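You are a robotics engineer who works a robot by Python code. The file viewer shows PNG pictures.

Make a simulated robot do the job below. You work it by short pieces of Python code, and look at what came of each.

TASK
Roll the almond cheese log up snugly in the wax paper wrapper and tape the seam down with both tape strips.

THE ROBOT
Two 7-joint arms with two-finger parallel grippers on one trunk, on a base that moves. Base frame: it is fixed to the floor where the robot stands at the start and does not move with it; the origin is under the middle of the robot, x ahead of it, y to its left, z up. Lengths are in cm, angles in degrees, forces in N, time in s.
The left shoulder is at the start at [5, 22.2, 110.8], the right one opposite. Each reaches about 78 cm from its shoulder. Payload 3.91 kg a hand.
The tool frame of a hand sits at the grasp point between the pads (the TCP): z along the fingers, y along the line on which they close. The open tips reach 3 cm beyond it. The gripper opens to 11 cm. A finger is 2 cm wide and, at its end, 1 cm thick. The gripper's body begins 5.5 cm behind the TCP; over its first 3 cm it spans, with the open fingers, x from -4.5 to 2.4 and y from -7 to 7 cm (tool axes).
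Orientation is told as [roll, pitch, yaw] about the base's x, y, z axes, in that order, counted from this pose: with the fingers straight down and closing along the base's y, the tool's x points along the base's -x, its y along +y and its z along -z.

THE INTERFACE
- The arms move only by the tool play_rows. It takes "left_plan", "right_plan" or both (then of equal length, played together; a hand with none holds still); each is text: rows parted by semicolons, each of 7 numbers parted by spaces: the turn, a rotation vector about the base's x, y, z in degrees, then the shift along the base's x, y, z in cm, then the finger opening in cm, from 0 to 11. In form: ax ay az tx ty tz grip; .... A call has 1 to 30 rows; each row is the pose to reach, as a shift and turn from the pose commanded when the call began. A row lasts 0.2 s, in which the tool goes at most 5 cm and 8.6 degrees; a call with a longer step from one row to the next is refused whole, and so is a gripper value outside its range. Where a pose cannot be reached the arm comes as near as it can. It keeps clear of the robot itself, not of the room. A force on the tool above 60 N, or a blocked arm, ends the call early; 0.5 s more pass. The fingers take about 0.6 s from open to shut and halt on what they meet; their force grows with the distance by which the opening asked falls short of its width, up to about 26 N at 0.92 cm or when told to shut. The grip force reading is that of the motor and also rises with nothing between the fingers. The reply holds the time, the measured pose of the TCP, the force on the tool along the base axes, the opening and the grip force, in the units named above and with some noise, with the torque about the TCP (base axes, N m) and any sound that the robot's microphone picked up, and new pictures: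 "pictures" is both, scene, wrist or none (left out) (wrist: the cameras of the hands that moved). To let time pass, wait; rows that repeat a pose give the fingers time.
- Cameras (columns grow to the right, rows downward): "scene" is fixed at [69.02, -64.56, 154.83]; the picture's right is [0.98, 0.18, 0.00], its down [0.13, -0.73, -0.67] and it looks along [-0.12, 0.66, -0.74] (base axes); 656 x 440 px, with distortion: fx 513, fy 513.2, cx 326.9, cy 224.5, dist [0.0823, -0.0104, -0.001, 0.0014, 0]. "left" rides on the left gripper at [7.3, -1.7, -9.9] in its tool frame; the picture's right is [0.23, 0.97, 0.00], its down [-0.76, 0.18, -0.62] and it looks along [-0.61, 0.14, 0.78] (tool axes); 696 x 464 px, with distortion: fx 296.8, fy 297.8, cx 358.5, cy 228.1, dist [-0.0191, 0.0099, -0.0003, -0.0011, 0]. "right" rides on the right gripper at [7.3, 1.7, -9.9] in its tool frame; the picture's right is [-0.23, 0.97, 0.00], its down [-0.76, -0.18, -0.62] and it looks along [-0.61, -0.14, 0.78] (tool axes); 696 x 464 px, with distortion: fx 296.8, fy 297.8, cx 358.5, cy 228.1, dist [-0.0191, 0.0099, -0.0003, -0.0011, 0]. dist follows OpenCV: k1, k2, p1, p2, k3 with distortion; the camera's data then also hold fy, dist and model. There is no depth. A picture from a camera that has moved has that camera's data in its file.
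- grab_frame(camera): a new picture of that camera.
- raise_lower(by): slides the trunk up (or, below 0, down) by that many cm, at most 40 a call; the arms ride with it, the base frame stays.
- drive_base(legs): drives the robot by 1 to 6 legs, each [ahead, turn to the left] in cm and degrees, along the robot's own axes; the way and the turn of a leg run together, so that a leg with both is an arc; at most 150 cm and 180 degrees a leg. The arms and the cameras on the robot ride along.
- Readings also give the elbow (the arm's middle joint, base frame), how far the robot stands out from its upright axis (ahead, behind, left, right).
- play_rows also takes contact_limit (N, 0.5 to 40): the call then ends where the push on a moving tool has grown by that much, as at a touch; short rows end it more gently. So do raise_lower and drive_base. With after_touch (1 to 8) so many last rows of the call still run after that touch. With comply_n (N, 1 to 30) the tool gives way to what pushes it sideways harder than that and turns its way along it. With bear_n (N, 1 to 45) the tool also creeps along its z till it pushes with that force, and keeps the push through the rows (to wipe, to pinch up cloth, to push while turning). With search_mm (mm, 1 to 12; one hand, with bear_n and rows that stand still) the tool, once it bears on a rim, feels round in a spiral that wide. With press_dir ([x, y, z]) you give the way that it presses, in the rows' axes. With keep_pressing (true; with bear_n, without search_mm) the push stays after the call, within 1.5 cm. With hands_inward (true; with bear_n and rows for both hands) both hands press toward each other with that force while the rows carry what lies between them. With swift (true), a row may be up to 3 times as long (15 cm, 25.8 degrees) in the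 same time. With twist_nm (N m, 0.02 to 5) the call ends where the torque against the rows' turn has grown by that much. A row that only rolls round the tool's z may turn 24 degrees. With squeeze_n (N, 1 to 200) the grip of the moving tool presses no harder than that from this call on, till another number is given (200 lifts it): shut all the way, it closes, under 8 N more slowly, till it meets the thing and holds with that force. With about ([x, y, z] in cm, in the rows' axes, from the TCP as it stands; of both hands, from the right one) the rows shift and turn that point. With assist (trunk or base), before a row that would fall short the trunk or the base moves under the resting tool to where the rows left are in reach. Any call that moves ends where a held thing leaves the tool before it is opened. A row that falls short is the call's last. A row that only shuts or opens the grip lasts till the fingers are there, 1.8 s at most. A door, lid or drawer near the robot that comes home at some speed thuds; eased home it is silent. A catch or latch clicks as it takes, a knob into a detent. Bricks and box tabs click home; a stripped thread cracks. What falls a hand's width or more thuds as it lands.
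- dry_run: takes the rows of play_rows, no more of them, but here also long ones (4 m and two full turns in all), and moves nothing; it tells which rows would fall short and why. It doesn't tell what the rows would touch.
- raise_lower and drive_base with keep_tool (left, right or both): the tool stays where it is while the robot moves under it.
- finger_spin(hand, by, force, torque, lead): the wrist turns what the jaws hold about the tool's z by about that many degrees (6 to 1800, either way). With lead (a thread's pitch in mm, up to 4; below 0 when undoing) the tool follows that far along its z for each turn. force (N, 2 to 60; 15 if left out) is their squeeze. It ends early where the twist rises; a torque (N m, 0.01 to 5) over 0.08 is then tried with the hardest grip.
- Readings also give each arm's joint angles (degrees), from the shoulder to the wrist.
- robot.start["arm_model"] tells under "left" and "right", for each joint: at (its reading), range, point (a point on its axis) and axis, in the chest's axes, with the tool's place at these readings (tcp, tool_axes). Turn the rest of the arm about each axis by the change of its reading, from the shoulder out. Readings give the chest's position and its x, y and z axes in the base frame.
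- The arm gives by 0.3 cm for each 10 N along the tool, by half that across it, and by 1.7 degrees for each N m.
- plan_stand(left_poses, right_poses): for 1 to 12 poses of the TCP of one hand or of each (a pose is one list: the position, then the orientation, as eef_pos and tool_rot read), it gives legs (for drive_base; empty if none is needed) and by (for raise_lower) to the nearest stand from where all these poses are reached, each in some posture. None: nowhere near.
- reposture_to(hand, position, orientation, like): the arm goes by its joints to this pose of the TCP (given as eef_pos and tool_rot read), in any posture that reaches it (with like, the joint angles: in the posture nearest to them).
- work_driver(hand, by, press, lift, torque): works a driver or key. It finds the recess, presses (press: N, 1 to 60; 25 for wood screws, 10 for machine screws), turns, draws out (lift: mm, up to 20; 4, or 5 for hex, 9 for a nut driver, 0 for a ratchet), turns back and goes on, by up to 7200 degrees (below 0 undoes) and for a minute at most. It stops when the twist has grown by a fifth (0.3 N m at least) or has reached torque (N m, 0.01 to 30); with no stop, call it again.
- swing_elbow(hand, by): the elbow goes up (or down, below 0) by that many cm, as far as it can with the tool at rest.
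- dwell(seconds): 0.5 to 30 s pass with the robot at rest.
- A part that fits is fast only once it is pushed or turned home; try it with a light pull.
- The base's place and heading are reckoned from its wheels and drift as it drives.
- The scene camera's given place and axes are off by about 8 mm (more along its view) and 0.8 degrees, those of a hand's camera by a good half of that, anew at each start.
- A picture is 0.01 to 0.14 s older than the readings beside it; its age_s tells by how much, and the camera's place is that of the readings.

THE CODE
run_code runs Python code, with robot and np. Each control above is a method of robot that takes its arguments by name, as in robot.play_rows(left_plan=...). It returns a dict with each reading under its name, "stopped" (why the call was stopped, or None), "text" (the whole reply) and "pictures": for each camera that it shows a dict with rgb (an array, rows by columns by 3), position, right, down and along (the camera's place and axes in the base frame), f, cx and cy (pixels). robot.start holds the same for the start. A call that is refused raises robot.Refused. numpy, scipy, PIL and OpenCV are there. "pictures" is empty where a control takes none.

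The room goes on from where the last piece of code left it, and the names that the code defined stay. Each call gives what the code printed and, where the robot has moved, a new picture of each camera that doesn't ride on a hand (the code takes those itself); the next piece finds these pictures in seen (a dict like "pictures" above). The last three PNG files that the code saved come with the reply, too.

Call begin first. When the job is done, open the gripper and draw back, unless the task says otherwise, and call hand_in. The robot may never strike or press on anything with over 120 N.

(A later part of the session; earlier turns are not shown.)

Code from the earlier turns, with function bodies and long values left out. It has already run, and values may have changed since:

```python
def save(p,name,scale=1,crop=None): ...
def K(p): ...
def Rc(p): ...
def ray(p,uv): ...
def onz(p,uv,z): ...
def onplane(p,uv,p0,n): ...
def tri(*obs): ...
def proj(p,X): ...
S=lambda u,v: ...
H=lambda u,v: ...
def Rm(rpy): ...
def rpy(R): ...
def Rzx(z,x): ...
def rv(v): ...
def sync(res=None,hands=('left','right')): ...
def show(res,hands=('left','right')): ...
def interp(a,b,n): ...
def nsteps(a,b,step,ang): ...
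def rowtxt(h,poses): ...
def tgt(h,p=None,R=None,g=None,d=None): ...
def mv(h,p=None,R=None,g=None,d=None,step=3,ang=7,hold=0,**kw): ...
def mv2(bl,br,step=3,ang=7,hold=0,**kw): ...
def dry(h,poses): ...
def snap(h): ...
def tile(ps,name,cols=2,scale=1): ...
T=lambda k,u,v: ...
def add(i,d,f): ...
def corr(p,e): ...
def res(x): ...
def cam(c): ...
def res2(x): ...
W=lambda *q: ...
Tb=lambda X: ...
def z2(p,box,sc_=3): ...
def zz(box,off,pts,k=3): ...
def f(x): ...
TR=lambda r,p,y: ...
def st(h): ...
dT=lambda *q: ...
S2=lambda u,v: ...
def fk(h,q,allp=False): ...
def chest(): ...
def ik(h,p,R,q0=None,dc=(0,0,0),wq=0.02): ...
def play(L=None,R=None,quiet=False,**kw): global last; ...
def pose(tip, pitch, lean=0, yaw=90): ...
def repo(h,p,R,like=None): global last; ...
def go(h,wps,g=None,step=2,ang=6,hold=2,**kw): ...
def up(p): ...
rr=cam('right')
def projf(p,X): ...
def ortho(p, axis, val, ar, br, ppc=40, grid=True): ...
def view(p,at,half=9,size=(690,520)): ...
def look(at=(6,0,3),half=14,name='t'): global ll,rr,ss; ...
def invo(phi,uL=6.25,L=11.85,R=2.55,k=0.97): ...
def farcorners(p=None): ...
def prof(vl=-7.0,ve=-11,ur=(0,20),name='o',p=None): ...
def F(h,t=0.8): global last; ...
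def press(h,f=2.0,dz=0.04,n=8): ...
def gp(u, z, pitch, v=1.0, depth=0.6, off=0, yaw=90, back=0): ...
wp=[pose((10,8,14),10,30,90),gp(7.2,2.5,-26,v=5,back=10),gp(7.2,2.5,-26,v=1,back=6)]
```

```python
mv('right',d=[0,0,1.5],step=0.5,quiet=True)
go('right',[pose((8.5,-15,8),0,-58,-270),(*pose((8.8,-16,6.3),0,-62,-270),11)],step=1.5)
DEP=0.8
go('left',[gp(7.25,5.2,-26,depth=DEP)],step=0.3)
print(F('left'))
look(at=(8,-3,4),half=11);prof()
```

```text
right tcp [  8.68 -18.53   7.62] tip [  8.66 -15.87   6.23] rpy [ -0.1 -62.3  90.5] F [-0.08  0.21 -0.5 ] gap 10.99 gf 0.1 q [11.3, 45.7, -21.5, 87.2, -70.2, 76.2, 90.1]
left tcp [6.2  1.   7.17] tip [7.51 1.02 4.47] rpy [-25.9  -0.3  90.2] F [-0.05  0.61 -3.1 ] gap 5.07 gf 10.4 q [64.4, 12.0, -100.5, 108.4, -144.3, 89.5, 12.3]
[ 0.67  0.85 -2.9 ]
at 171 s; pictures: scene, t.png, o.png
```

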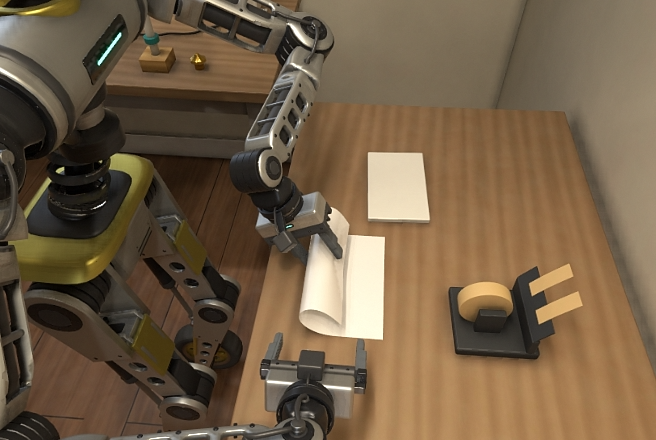

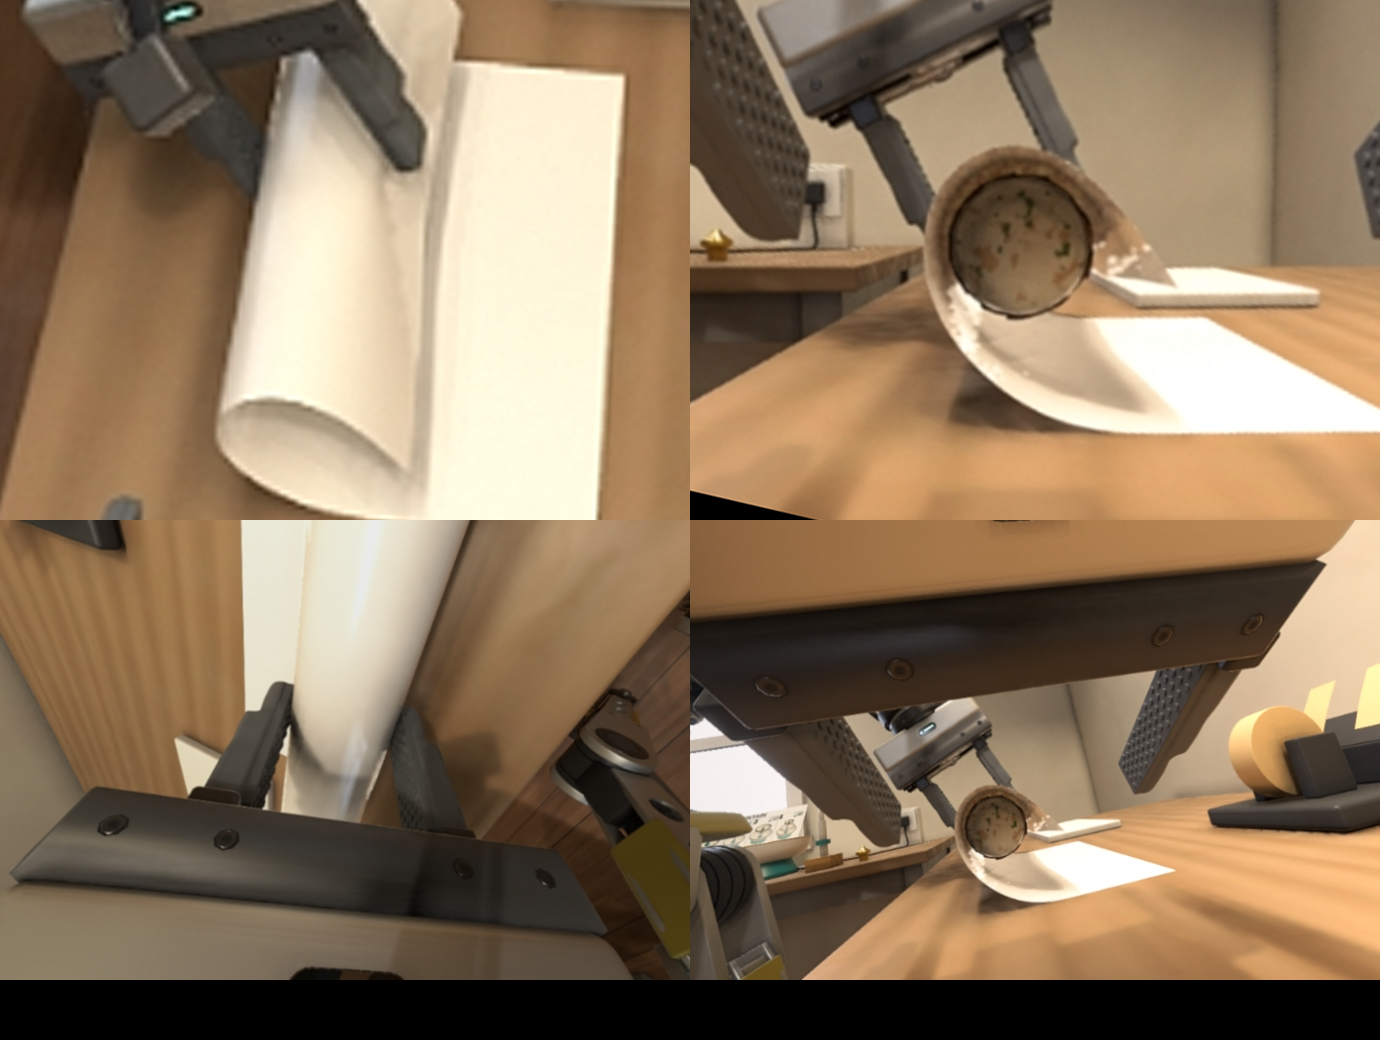

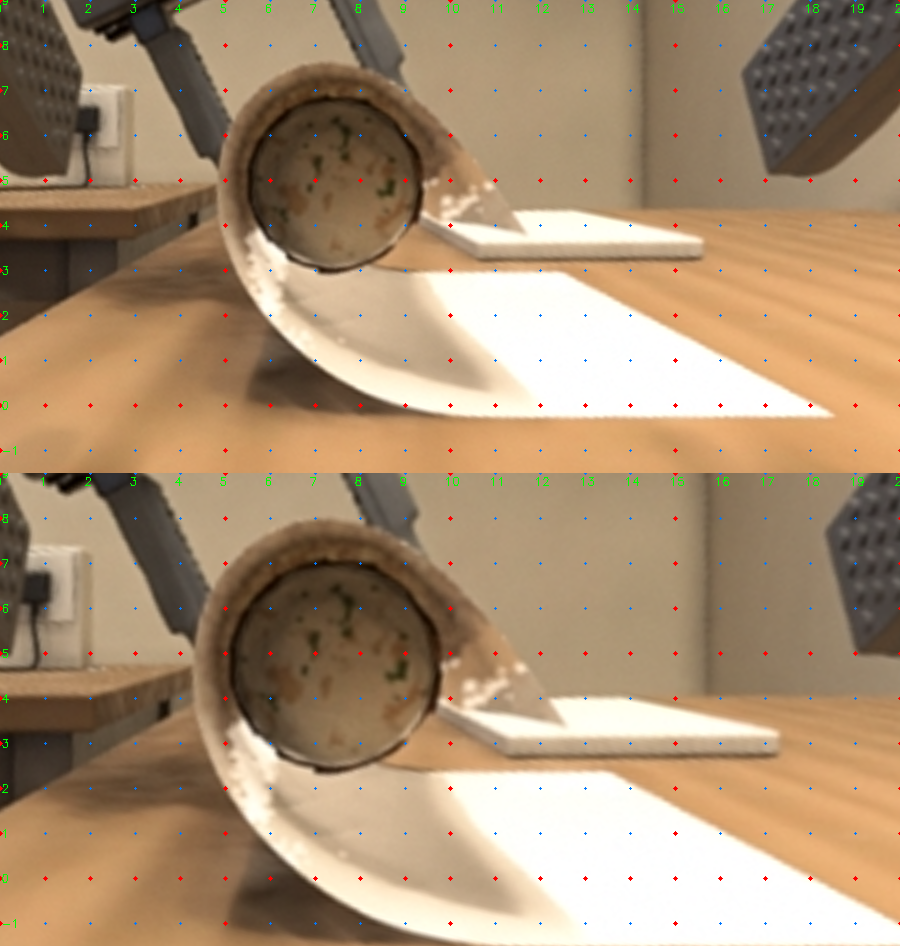

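```python
go('left',[gp(7.25,5.8,p,depth=DEP) for p in range(-24,46,3)],step=0.6,ang=3)
print(F('left'))
look(at=(8,-3,4),half=11);prof()
```

```text
left tcp [8.86 0.84 7.42] tip [6.75 0.85 5.3 ] rpy [44.9 -0.3 89.9] F [-0.1   0.01 -3.  ] gap 5.07 gf 9.9 q [63.5, -7.0, -81.3, 36.9, -83.7, 108.4, -43.3]
[ 0.91  0.02 -1.7 ]
at 178 s; pictures: scene, t.png, o.png
```

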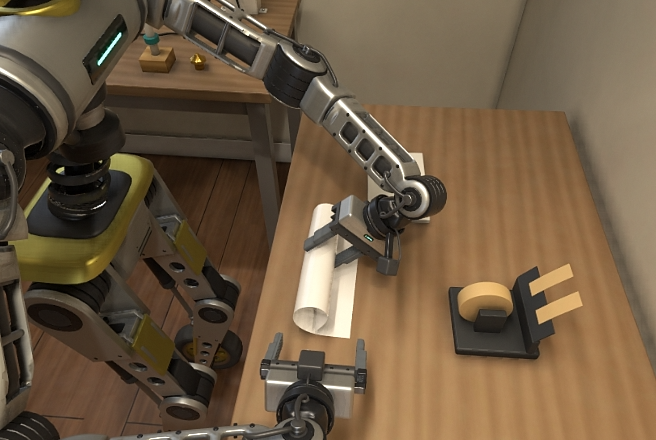

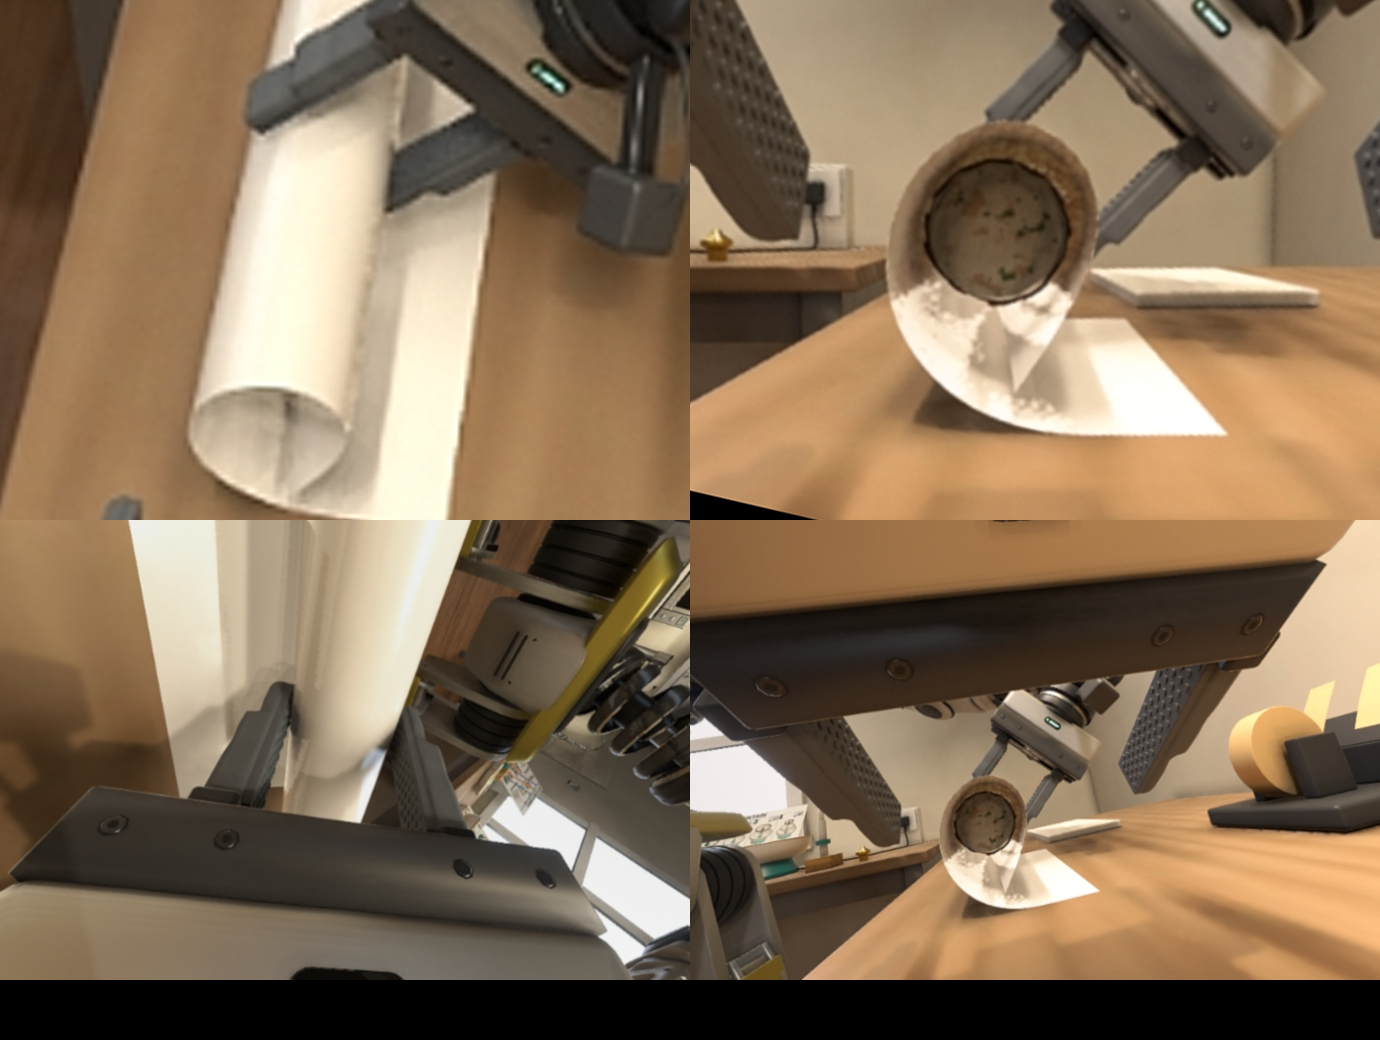

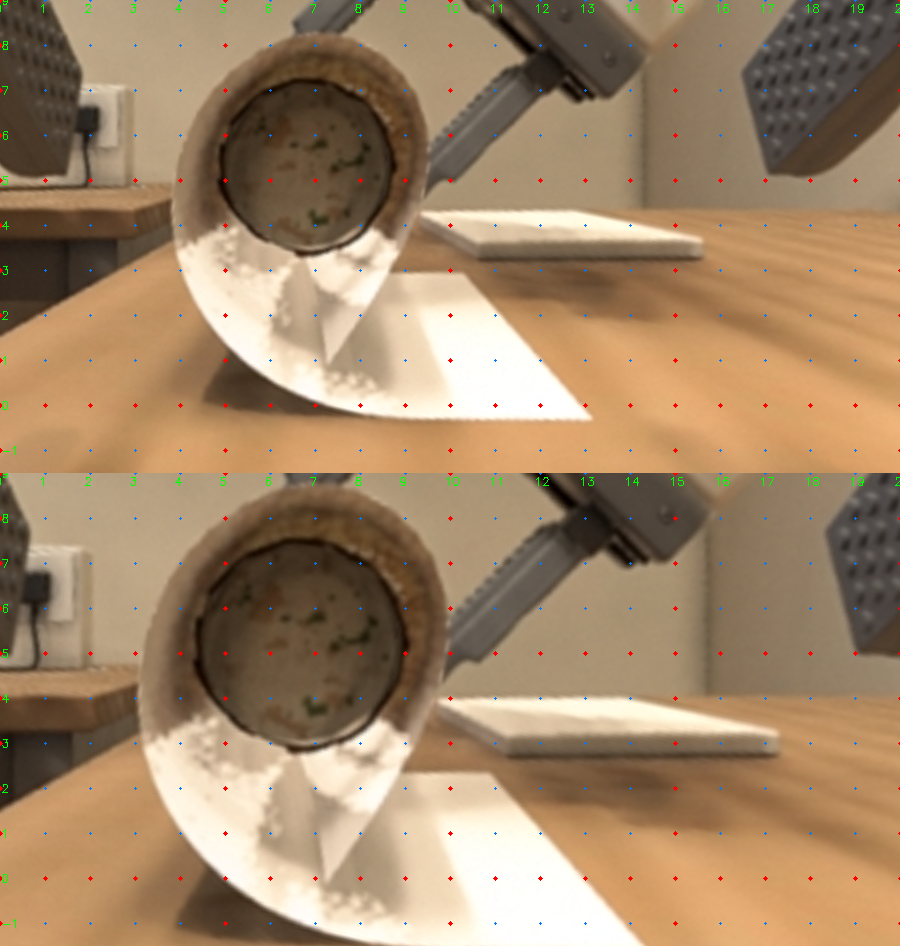

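```python
go('left',[gp(7.9,4.3,45,depth=DEP)],step=0.15)
print(F('left'))
look(at=(8,-3,3),half=10)
tile([ortho(rr,'v',-11,(0,16),(-1.5,9),45),ortho(rr,'v',-7,(0,16),(-1.5,9),45),ortho(rr,'v',0,(0,16),(-1.5,9),45)],'o',cols=2)
```

```text
left tcp [9.41 0.85 6.04] tip [7.29 0.87 3.92] rpy [44.9 -0.3 89.9] F [-0.12 -0.19 -3.  ] gap 5.07 gf 10.1 q [63.5, -11.7, -82.6, 26.1, -85.0, 107.8, -49.9]
[ 0.12  0.19 -1.8 ]
at 181 s; pictures: scene, t.png, o.png
```

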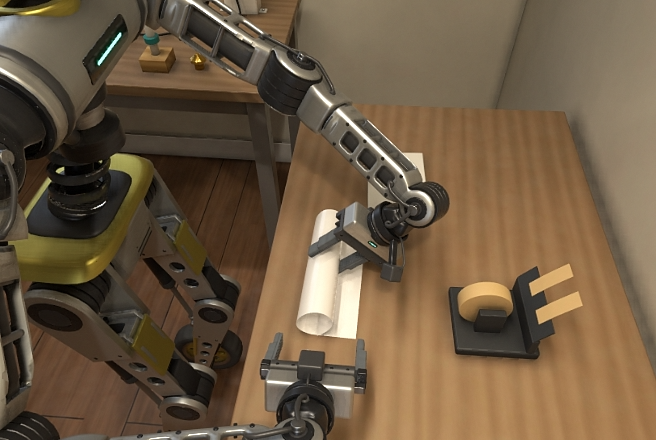

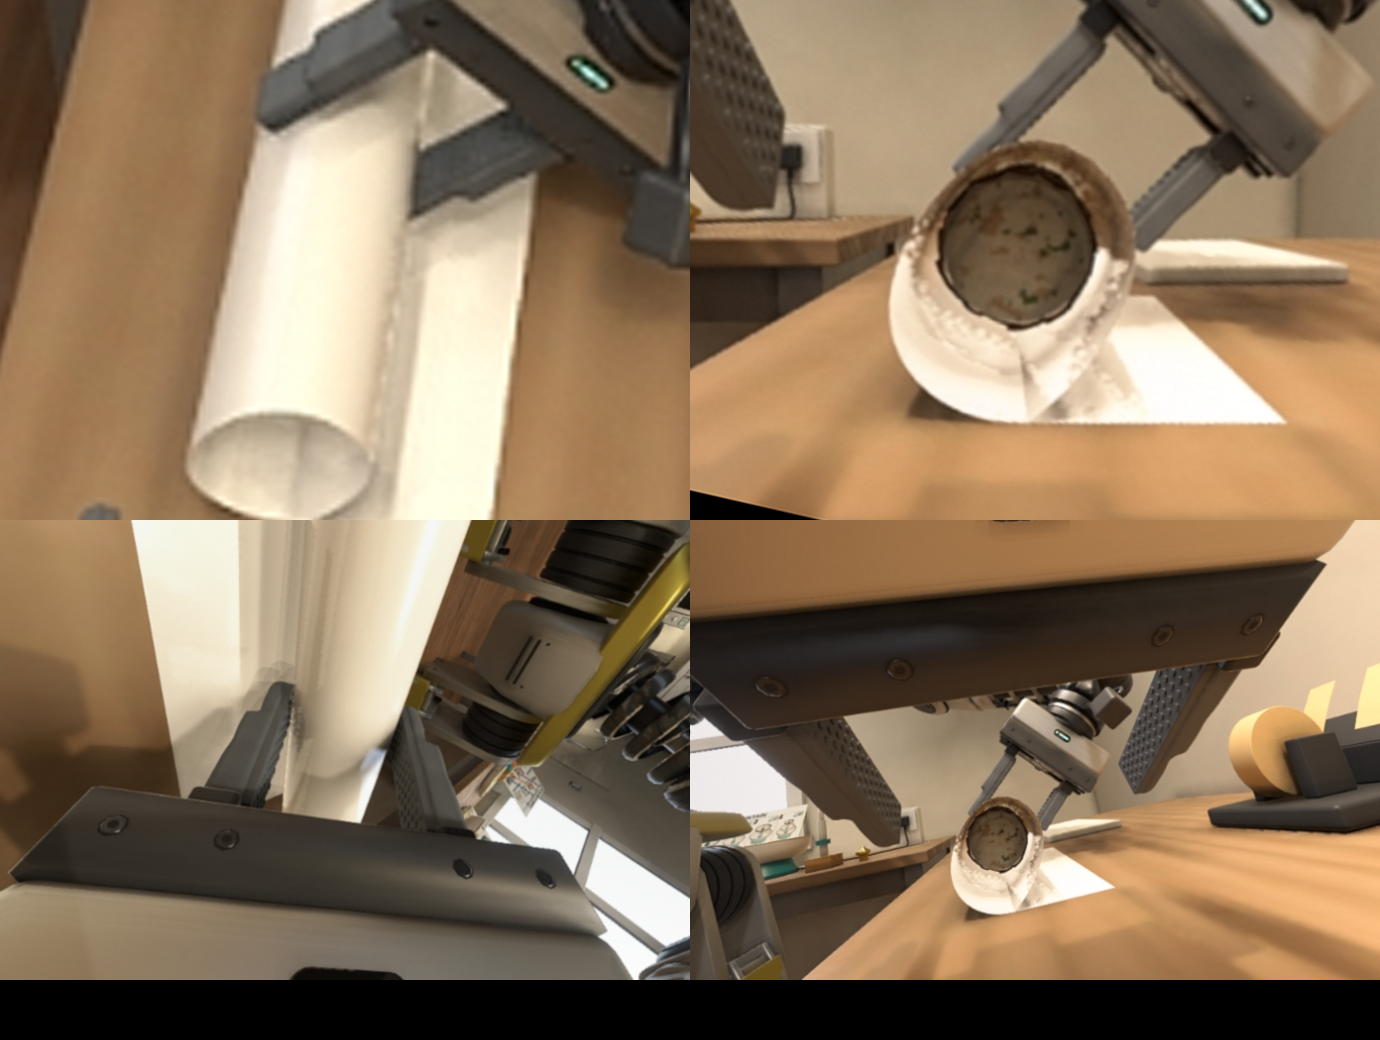

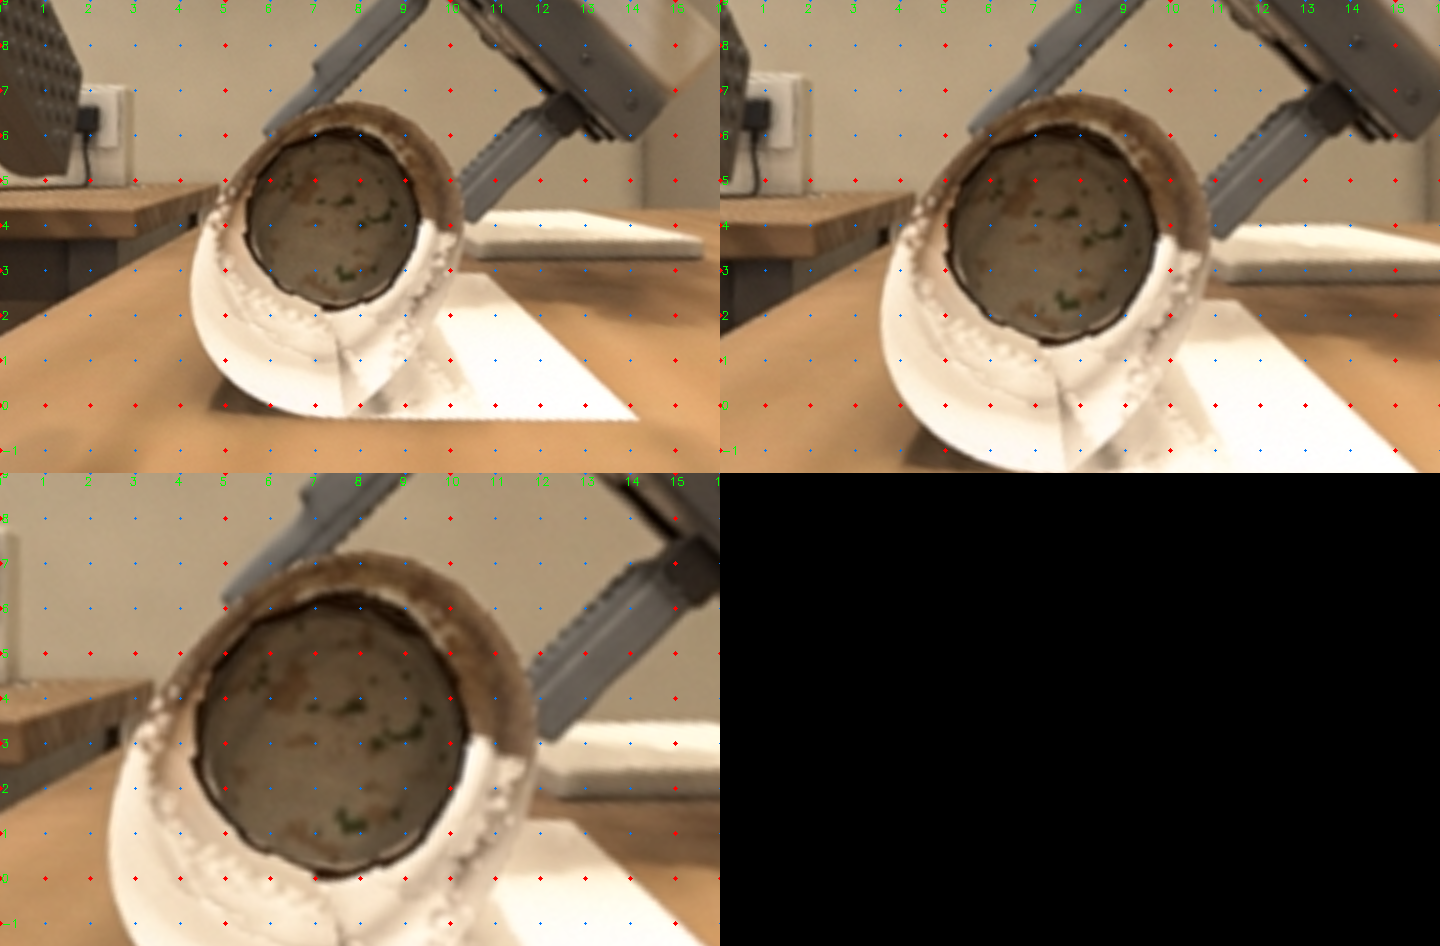

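```python
go('left',[gp(7.9,3.25,45,depth=DEP)],step=0.08,contact_limit=4)
print(F('left'));farcorners()
look(at=(8,-3,3),half=10)
def prof(vs=(-11,-7),ur=(0,16),name='o',p=None):
    p=p or rr
    tile([ortho(p,'v',v,ur,(-1.5,8),45) for v in vs],name,cols=2)
prof()
```

```text
left tcp [9.24 0.96 4.95] tip [7.12 0.97 2.83] rpy [44.9 -0.3 89.9] F [-0.13 -0.39 -3.  ] gap 5.07 gf 9.6 q [62.9, -13.9, -83.3, 21.2, -85.7, 107.0, -52.9]
[ 0.69 -0.16 -3.  ]
far edge u0 11.29 yaw 25.31 res 1.41
at 185 s; pictures: scene, t.png, o.png
```

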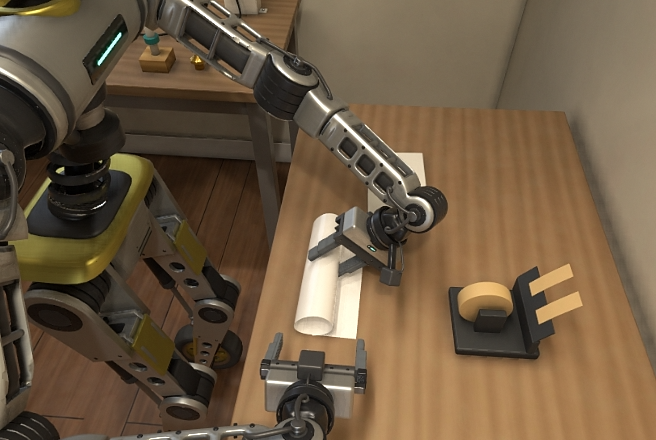

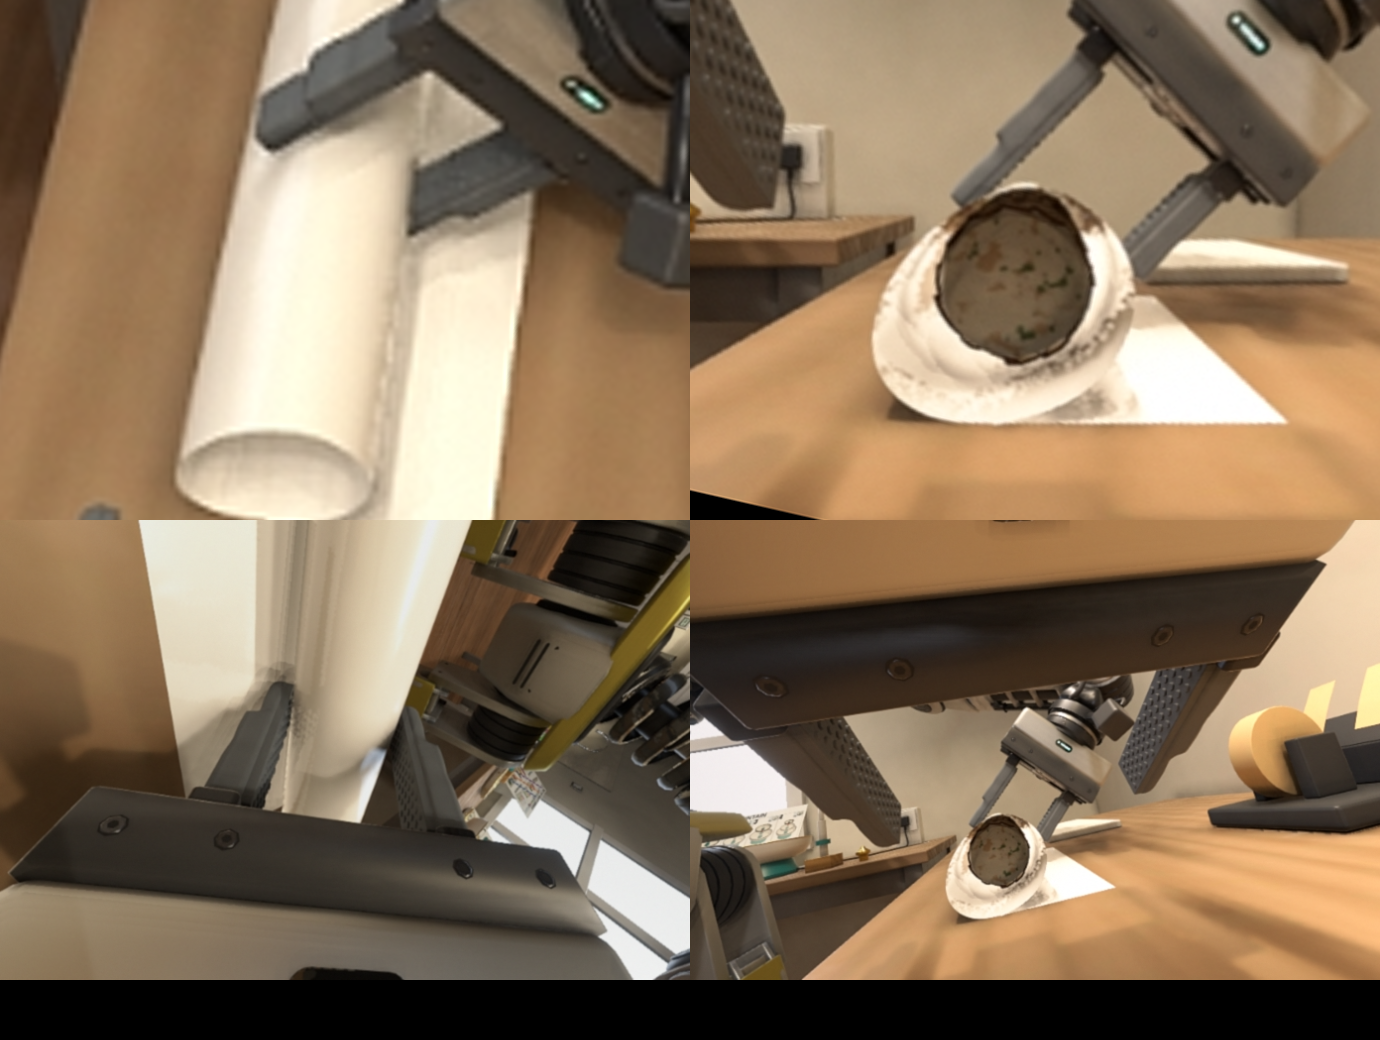

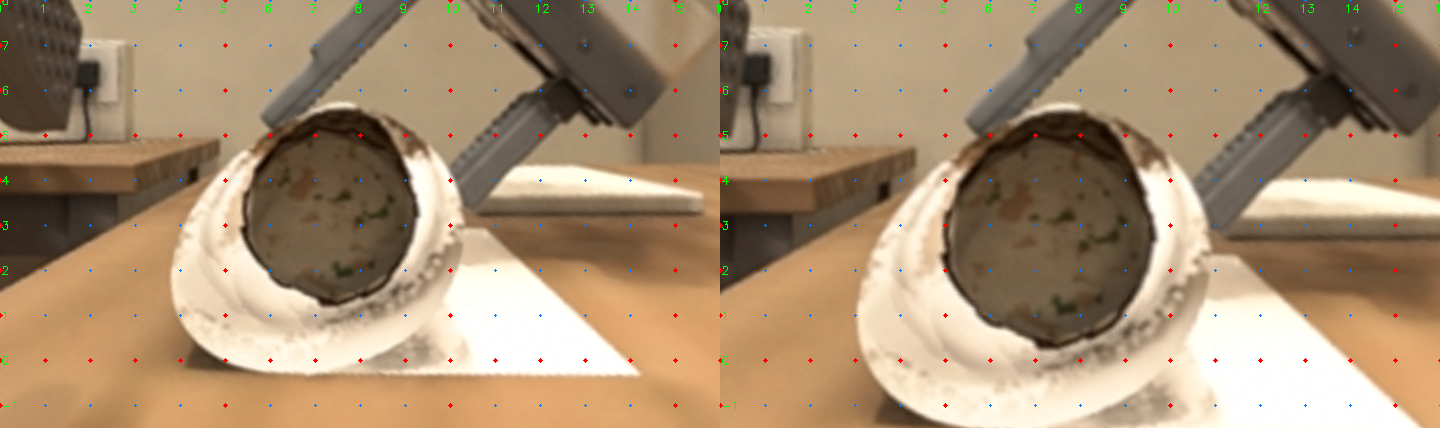

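```python
go('right',[(*pose((12.8,-14,6),0,-45,-270),0.5),(*pose((12.8,-8.6,1.8),0,-45,-270),0.5)],step=1.0)
mv('right',d=[0,0,-1.6],step=0.07,contact_limit=2.5)
press('right',2.0)
look(at=(8,-3,3),half=10);prof()
```

```text
right tcp [ 12.69 -10.59   3.91] tip [12.66 -8.46  1.8 ] rpy [  0.5 -45.3  90. ] F [ 0.26 -0.42  0.5 ] gap 4.69 gf 0.0 q [24.7, 35.8, -36.7, 86.9, -95.1, 70.9, 108.5]
STOPPED stopped in row 14 (right hand): the force on the tool changed by as much as was asked; the commanded pose now 
right tcp [ 12.76 -10.64   3.1 ] tip [12.75 -8.52  0.98] rpy [  0.3 -45.   89.8] F [ 0.82 -0.97  1.  ] gap 1.12 gf 0.4 q [24.3, 35.3, -37.0, 85.7, -95.4, 70.1, 107.5]
press right 4 [-1.69  0.24  2.5 ]
right tcp [ 12.74 -10.64   2.94] tip [12.72 -8.53  0.81] rpy [  0.2 -44.9  90.1] F [-1.69  0.24  2.5 ] gap 0.54 gf 0.4 q [24.4, 35.2, -37.2, 85.5, -95.6, 70.1, 107.4]
at 199 s; pictures: scene, t.png, o.png
```

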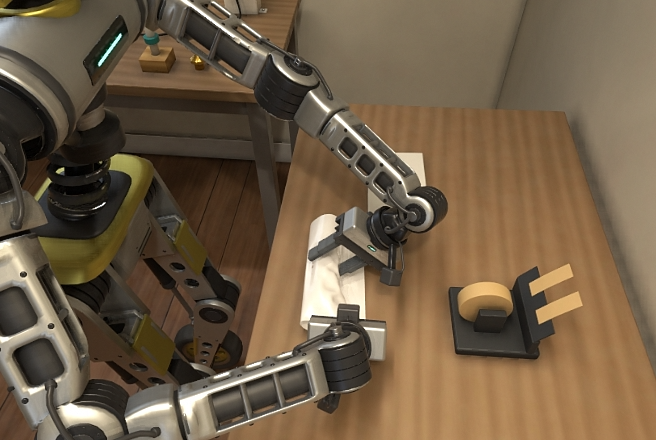

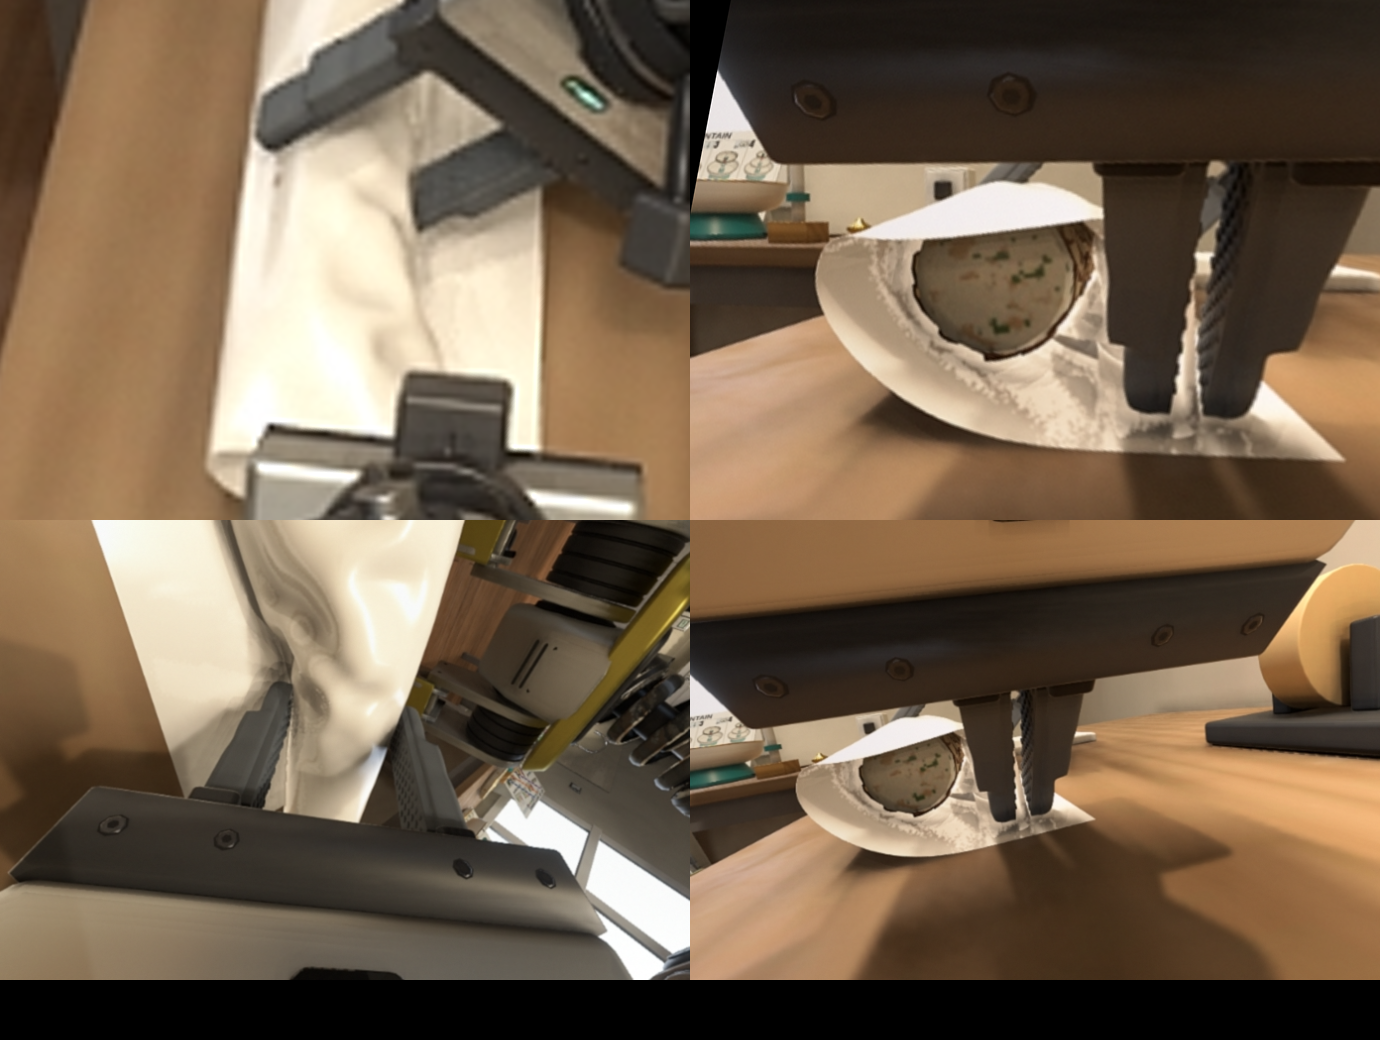

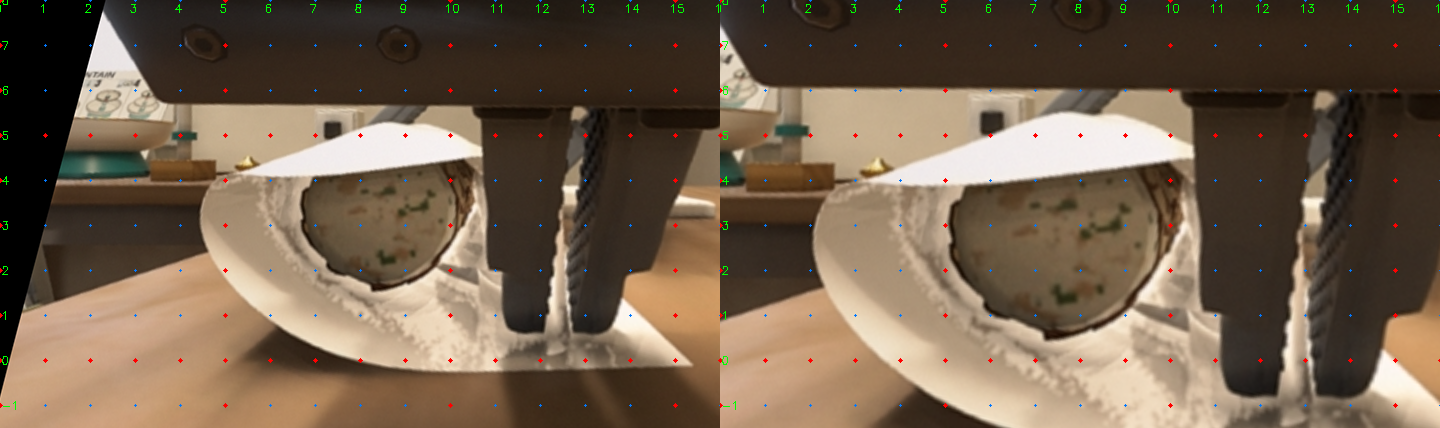

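```python
mv('right',d=[0,0,0.5],step=0.2,quiet=True)
go('right',[pose((12.3,-10.5,2.0),0,-45,-270),pose((11.5,-13.5,3.0),0,-45,-270),pose((9,-16,6.3),0,-60,-270)],step=0.4)
look(at=(8,-3,3),half=10);prof()
```

```text
right tcp [  9.03 -18.61   7.78] tip [  9.05 -16.01   6.28] rpy [ -0.7 -60.   90.5] F [0.91 0.02 0.2 ] gap 0.51 gf 0.1 q [12.2, 47.1, -22.9, 89.0, -71.6, 74.7, 92.1]
at 205 s; pictures: scene, t.png, o.png
```

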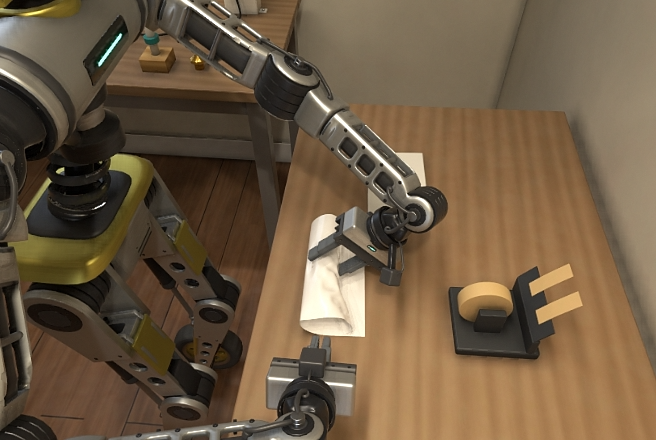

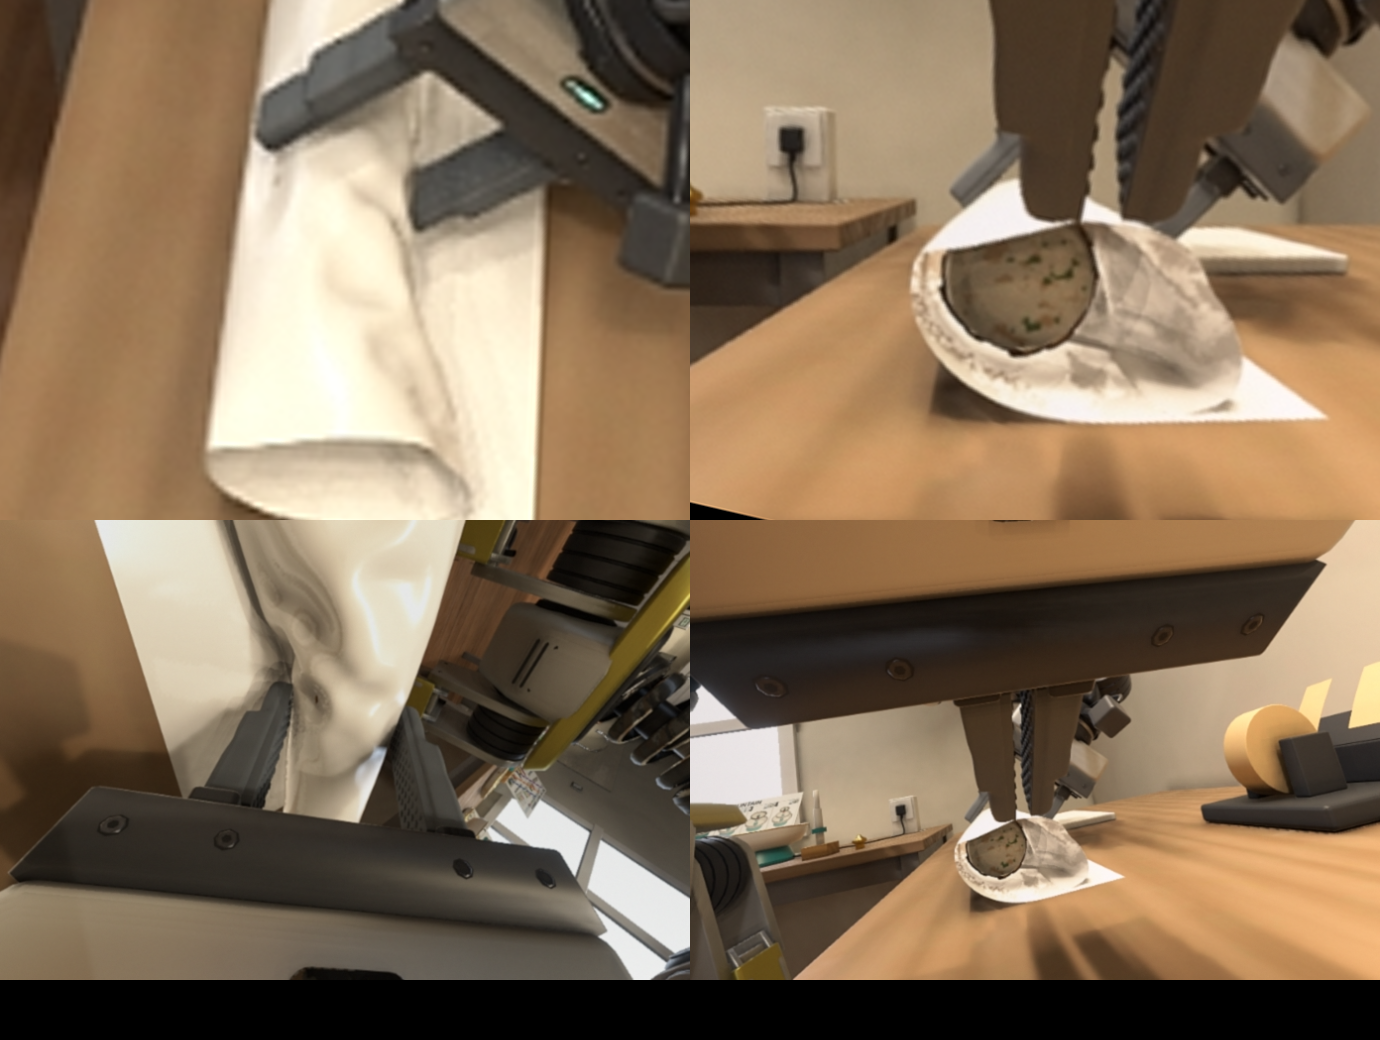

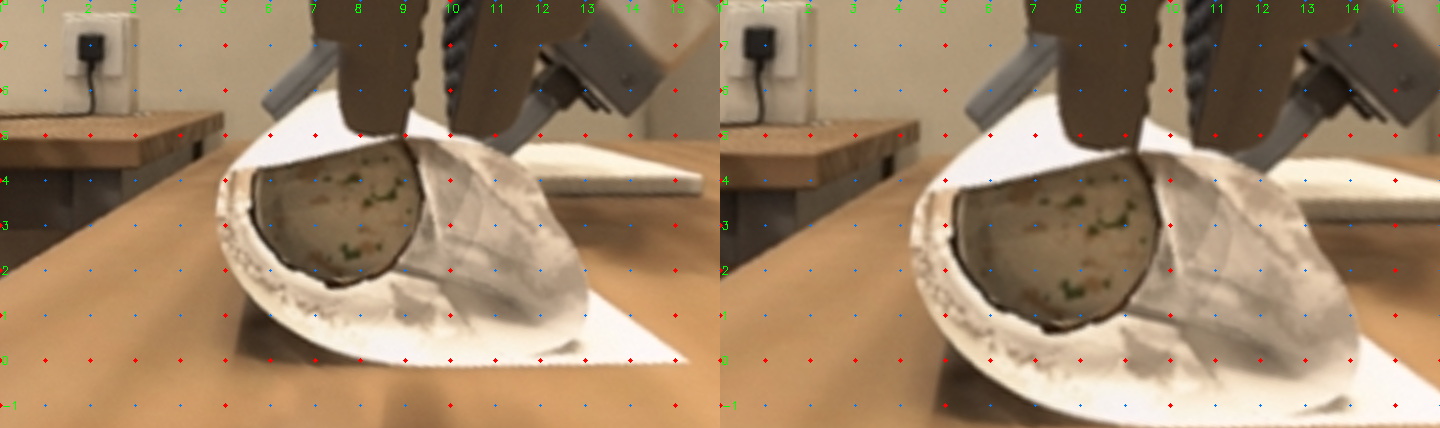

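```python
mv('right',g=9,hold=5,quiet=True,squeeze_n=200)
go('left',[gp(7.4,6.0,45,depth=DEP)],step=0.3)
look(at=(8,-3,4),half=10);prof()
```

```text
left tcp [8.92 0.94 7.65] tip [6.8  0.96 5.53] rpy [45.  -0.3 89.9] F [-0.08  0.21 -3.1 ] gap 5.07 gf 10.2 q [63.9, -7.0, -81.3, 37.0, -83.4, 108.7, -43.2]
at 210 s; pictures: scene, t.png, o.png
```

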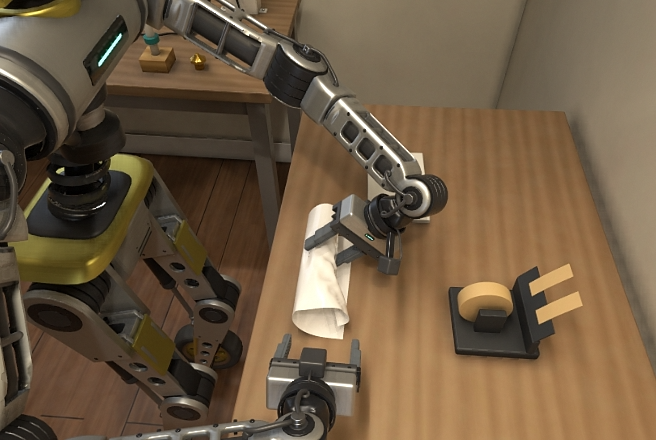

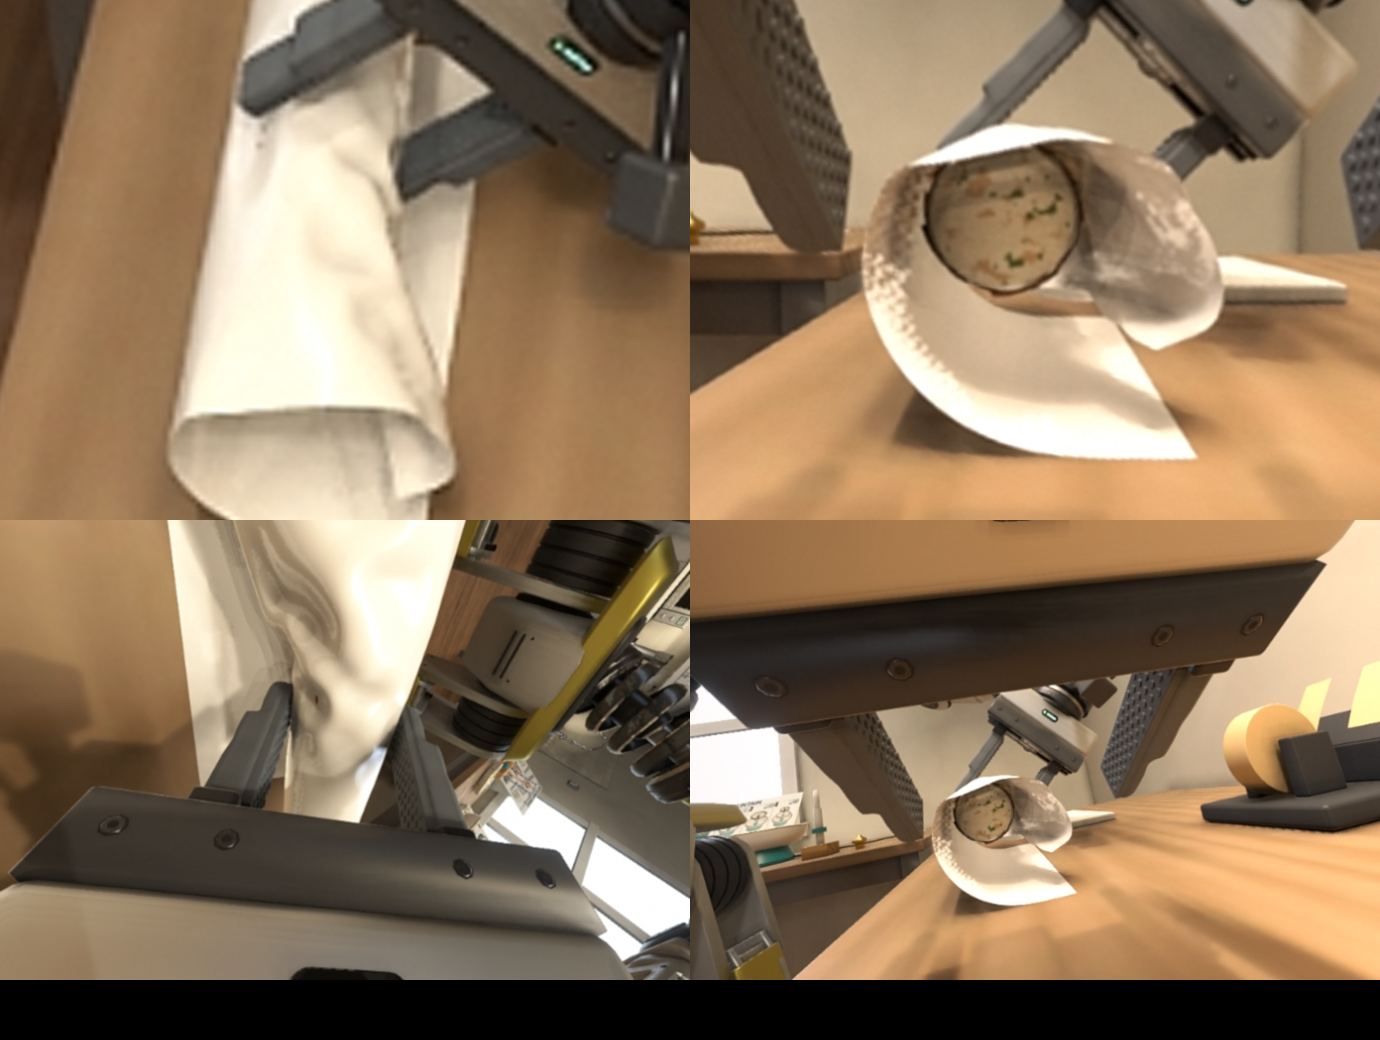

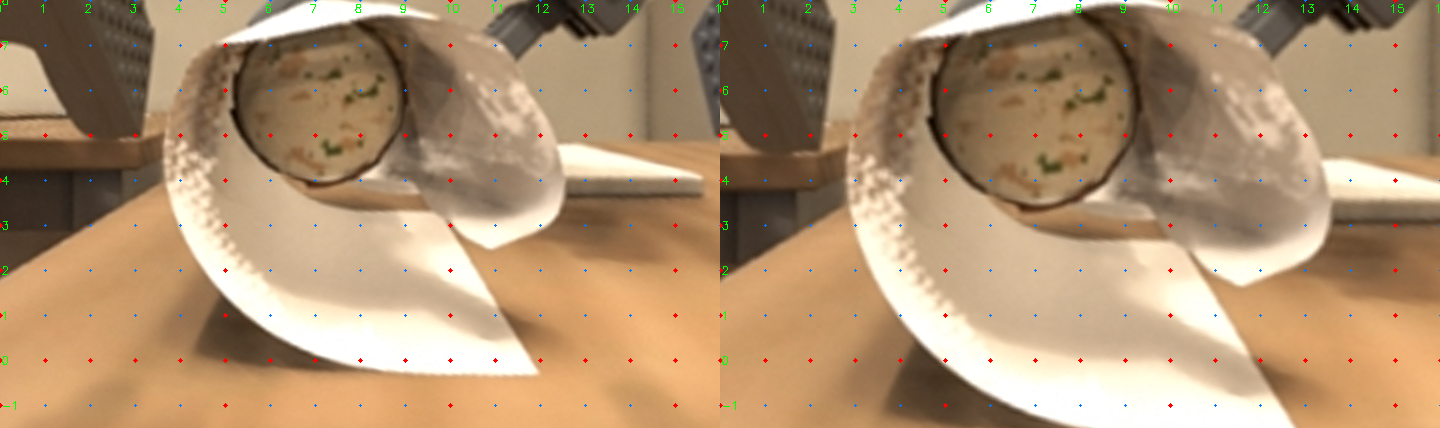

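```python
mv('right',g=0,hold=6,quiet=True);st('right')
go('right',[pose((14.8,-16,6),0,-62,-270),pose((14.8,-7.5,4.6),0,-62,-270)],step=1.0)
go('right',[pose((10.7,-7.5,4.4),0,-62,-270)],step=0.2,contact_limit=4,hold=0)
look(at=(8,-3,4),half=10);prof()
```

```text
right tcp [  9.06 -18.63   7.74] tip [  9.06 -16.04   6.23] rpy [ -0.6 -59.8  90.6] F [ 0.09 -0.11 -0.1 ] gap 0.02 gf 17.9 q [12.3, 47.1, -22.9, 88.8, -71.6, 74.7, 92.1]
right tcp [ 14.79 -10.25   6.04] tip [14.77 -7.61  4.62] rpy [ -0.3 -61.7  90.7] F [-0.27  0.32 -0.6 ] gap 0.02 gf 18.3 q [25.0, 31.8, -31.2, 76.2, -79.3, 73.1, 94.3]
right tcp [ 10.62 -10.14   5.73] tip [10.61 -7.49  4.33] rpy [ -0.3 -62.2  90.5] F [ 0.03  0.3  -0.9 ] gap 0.02 gf 18.5 q [17.2, 36.2, -30.0, 86.3, -78.5, 69.5, 95.9]
at 220 s; pictures: scene, t.png, o.png
```

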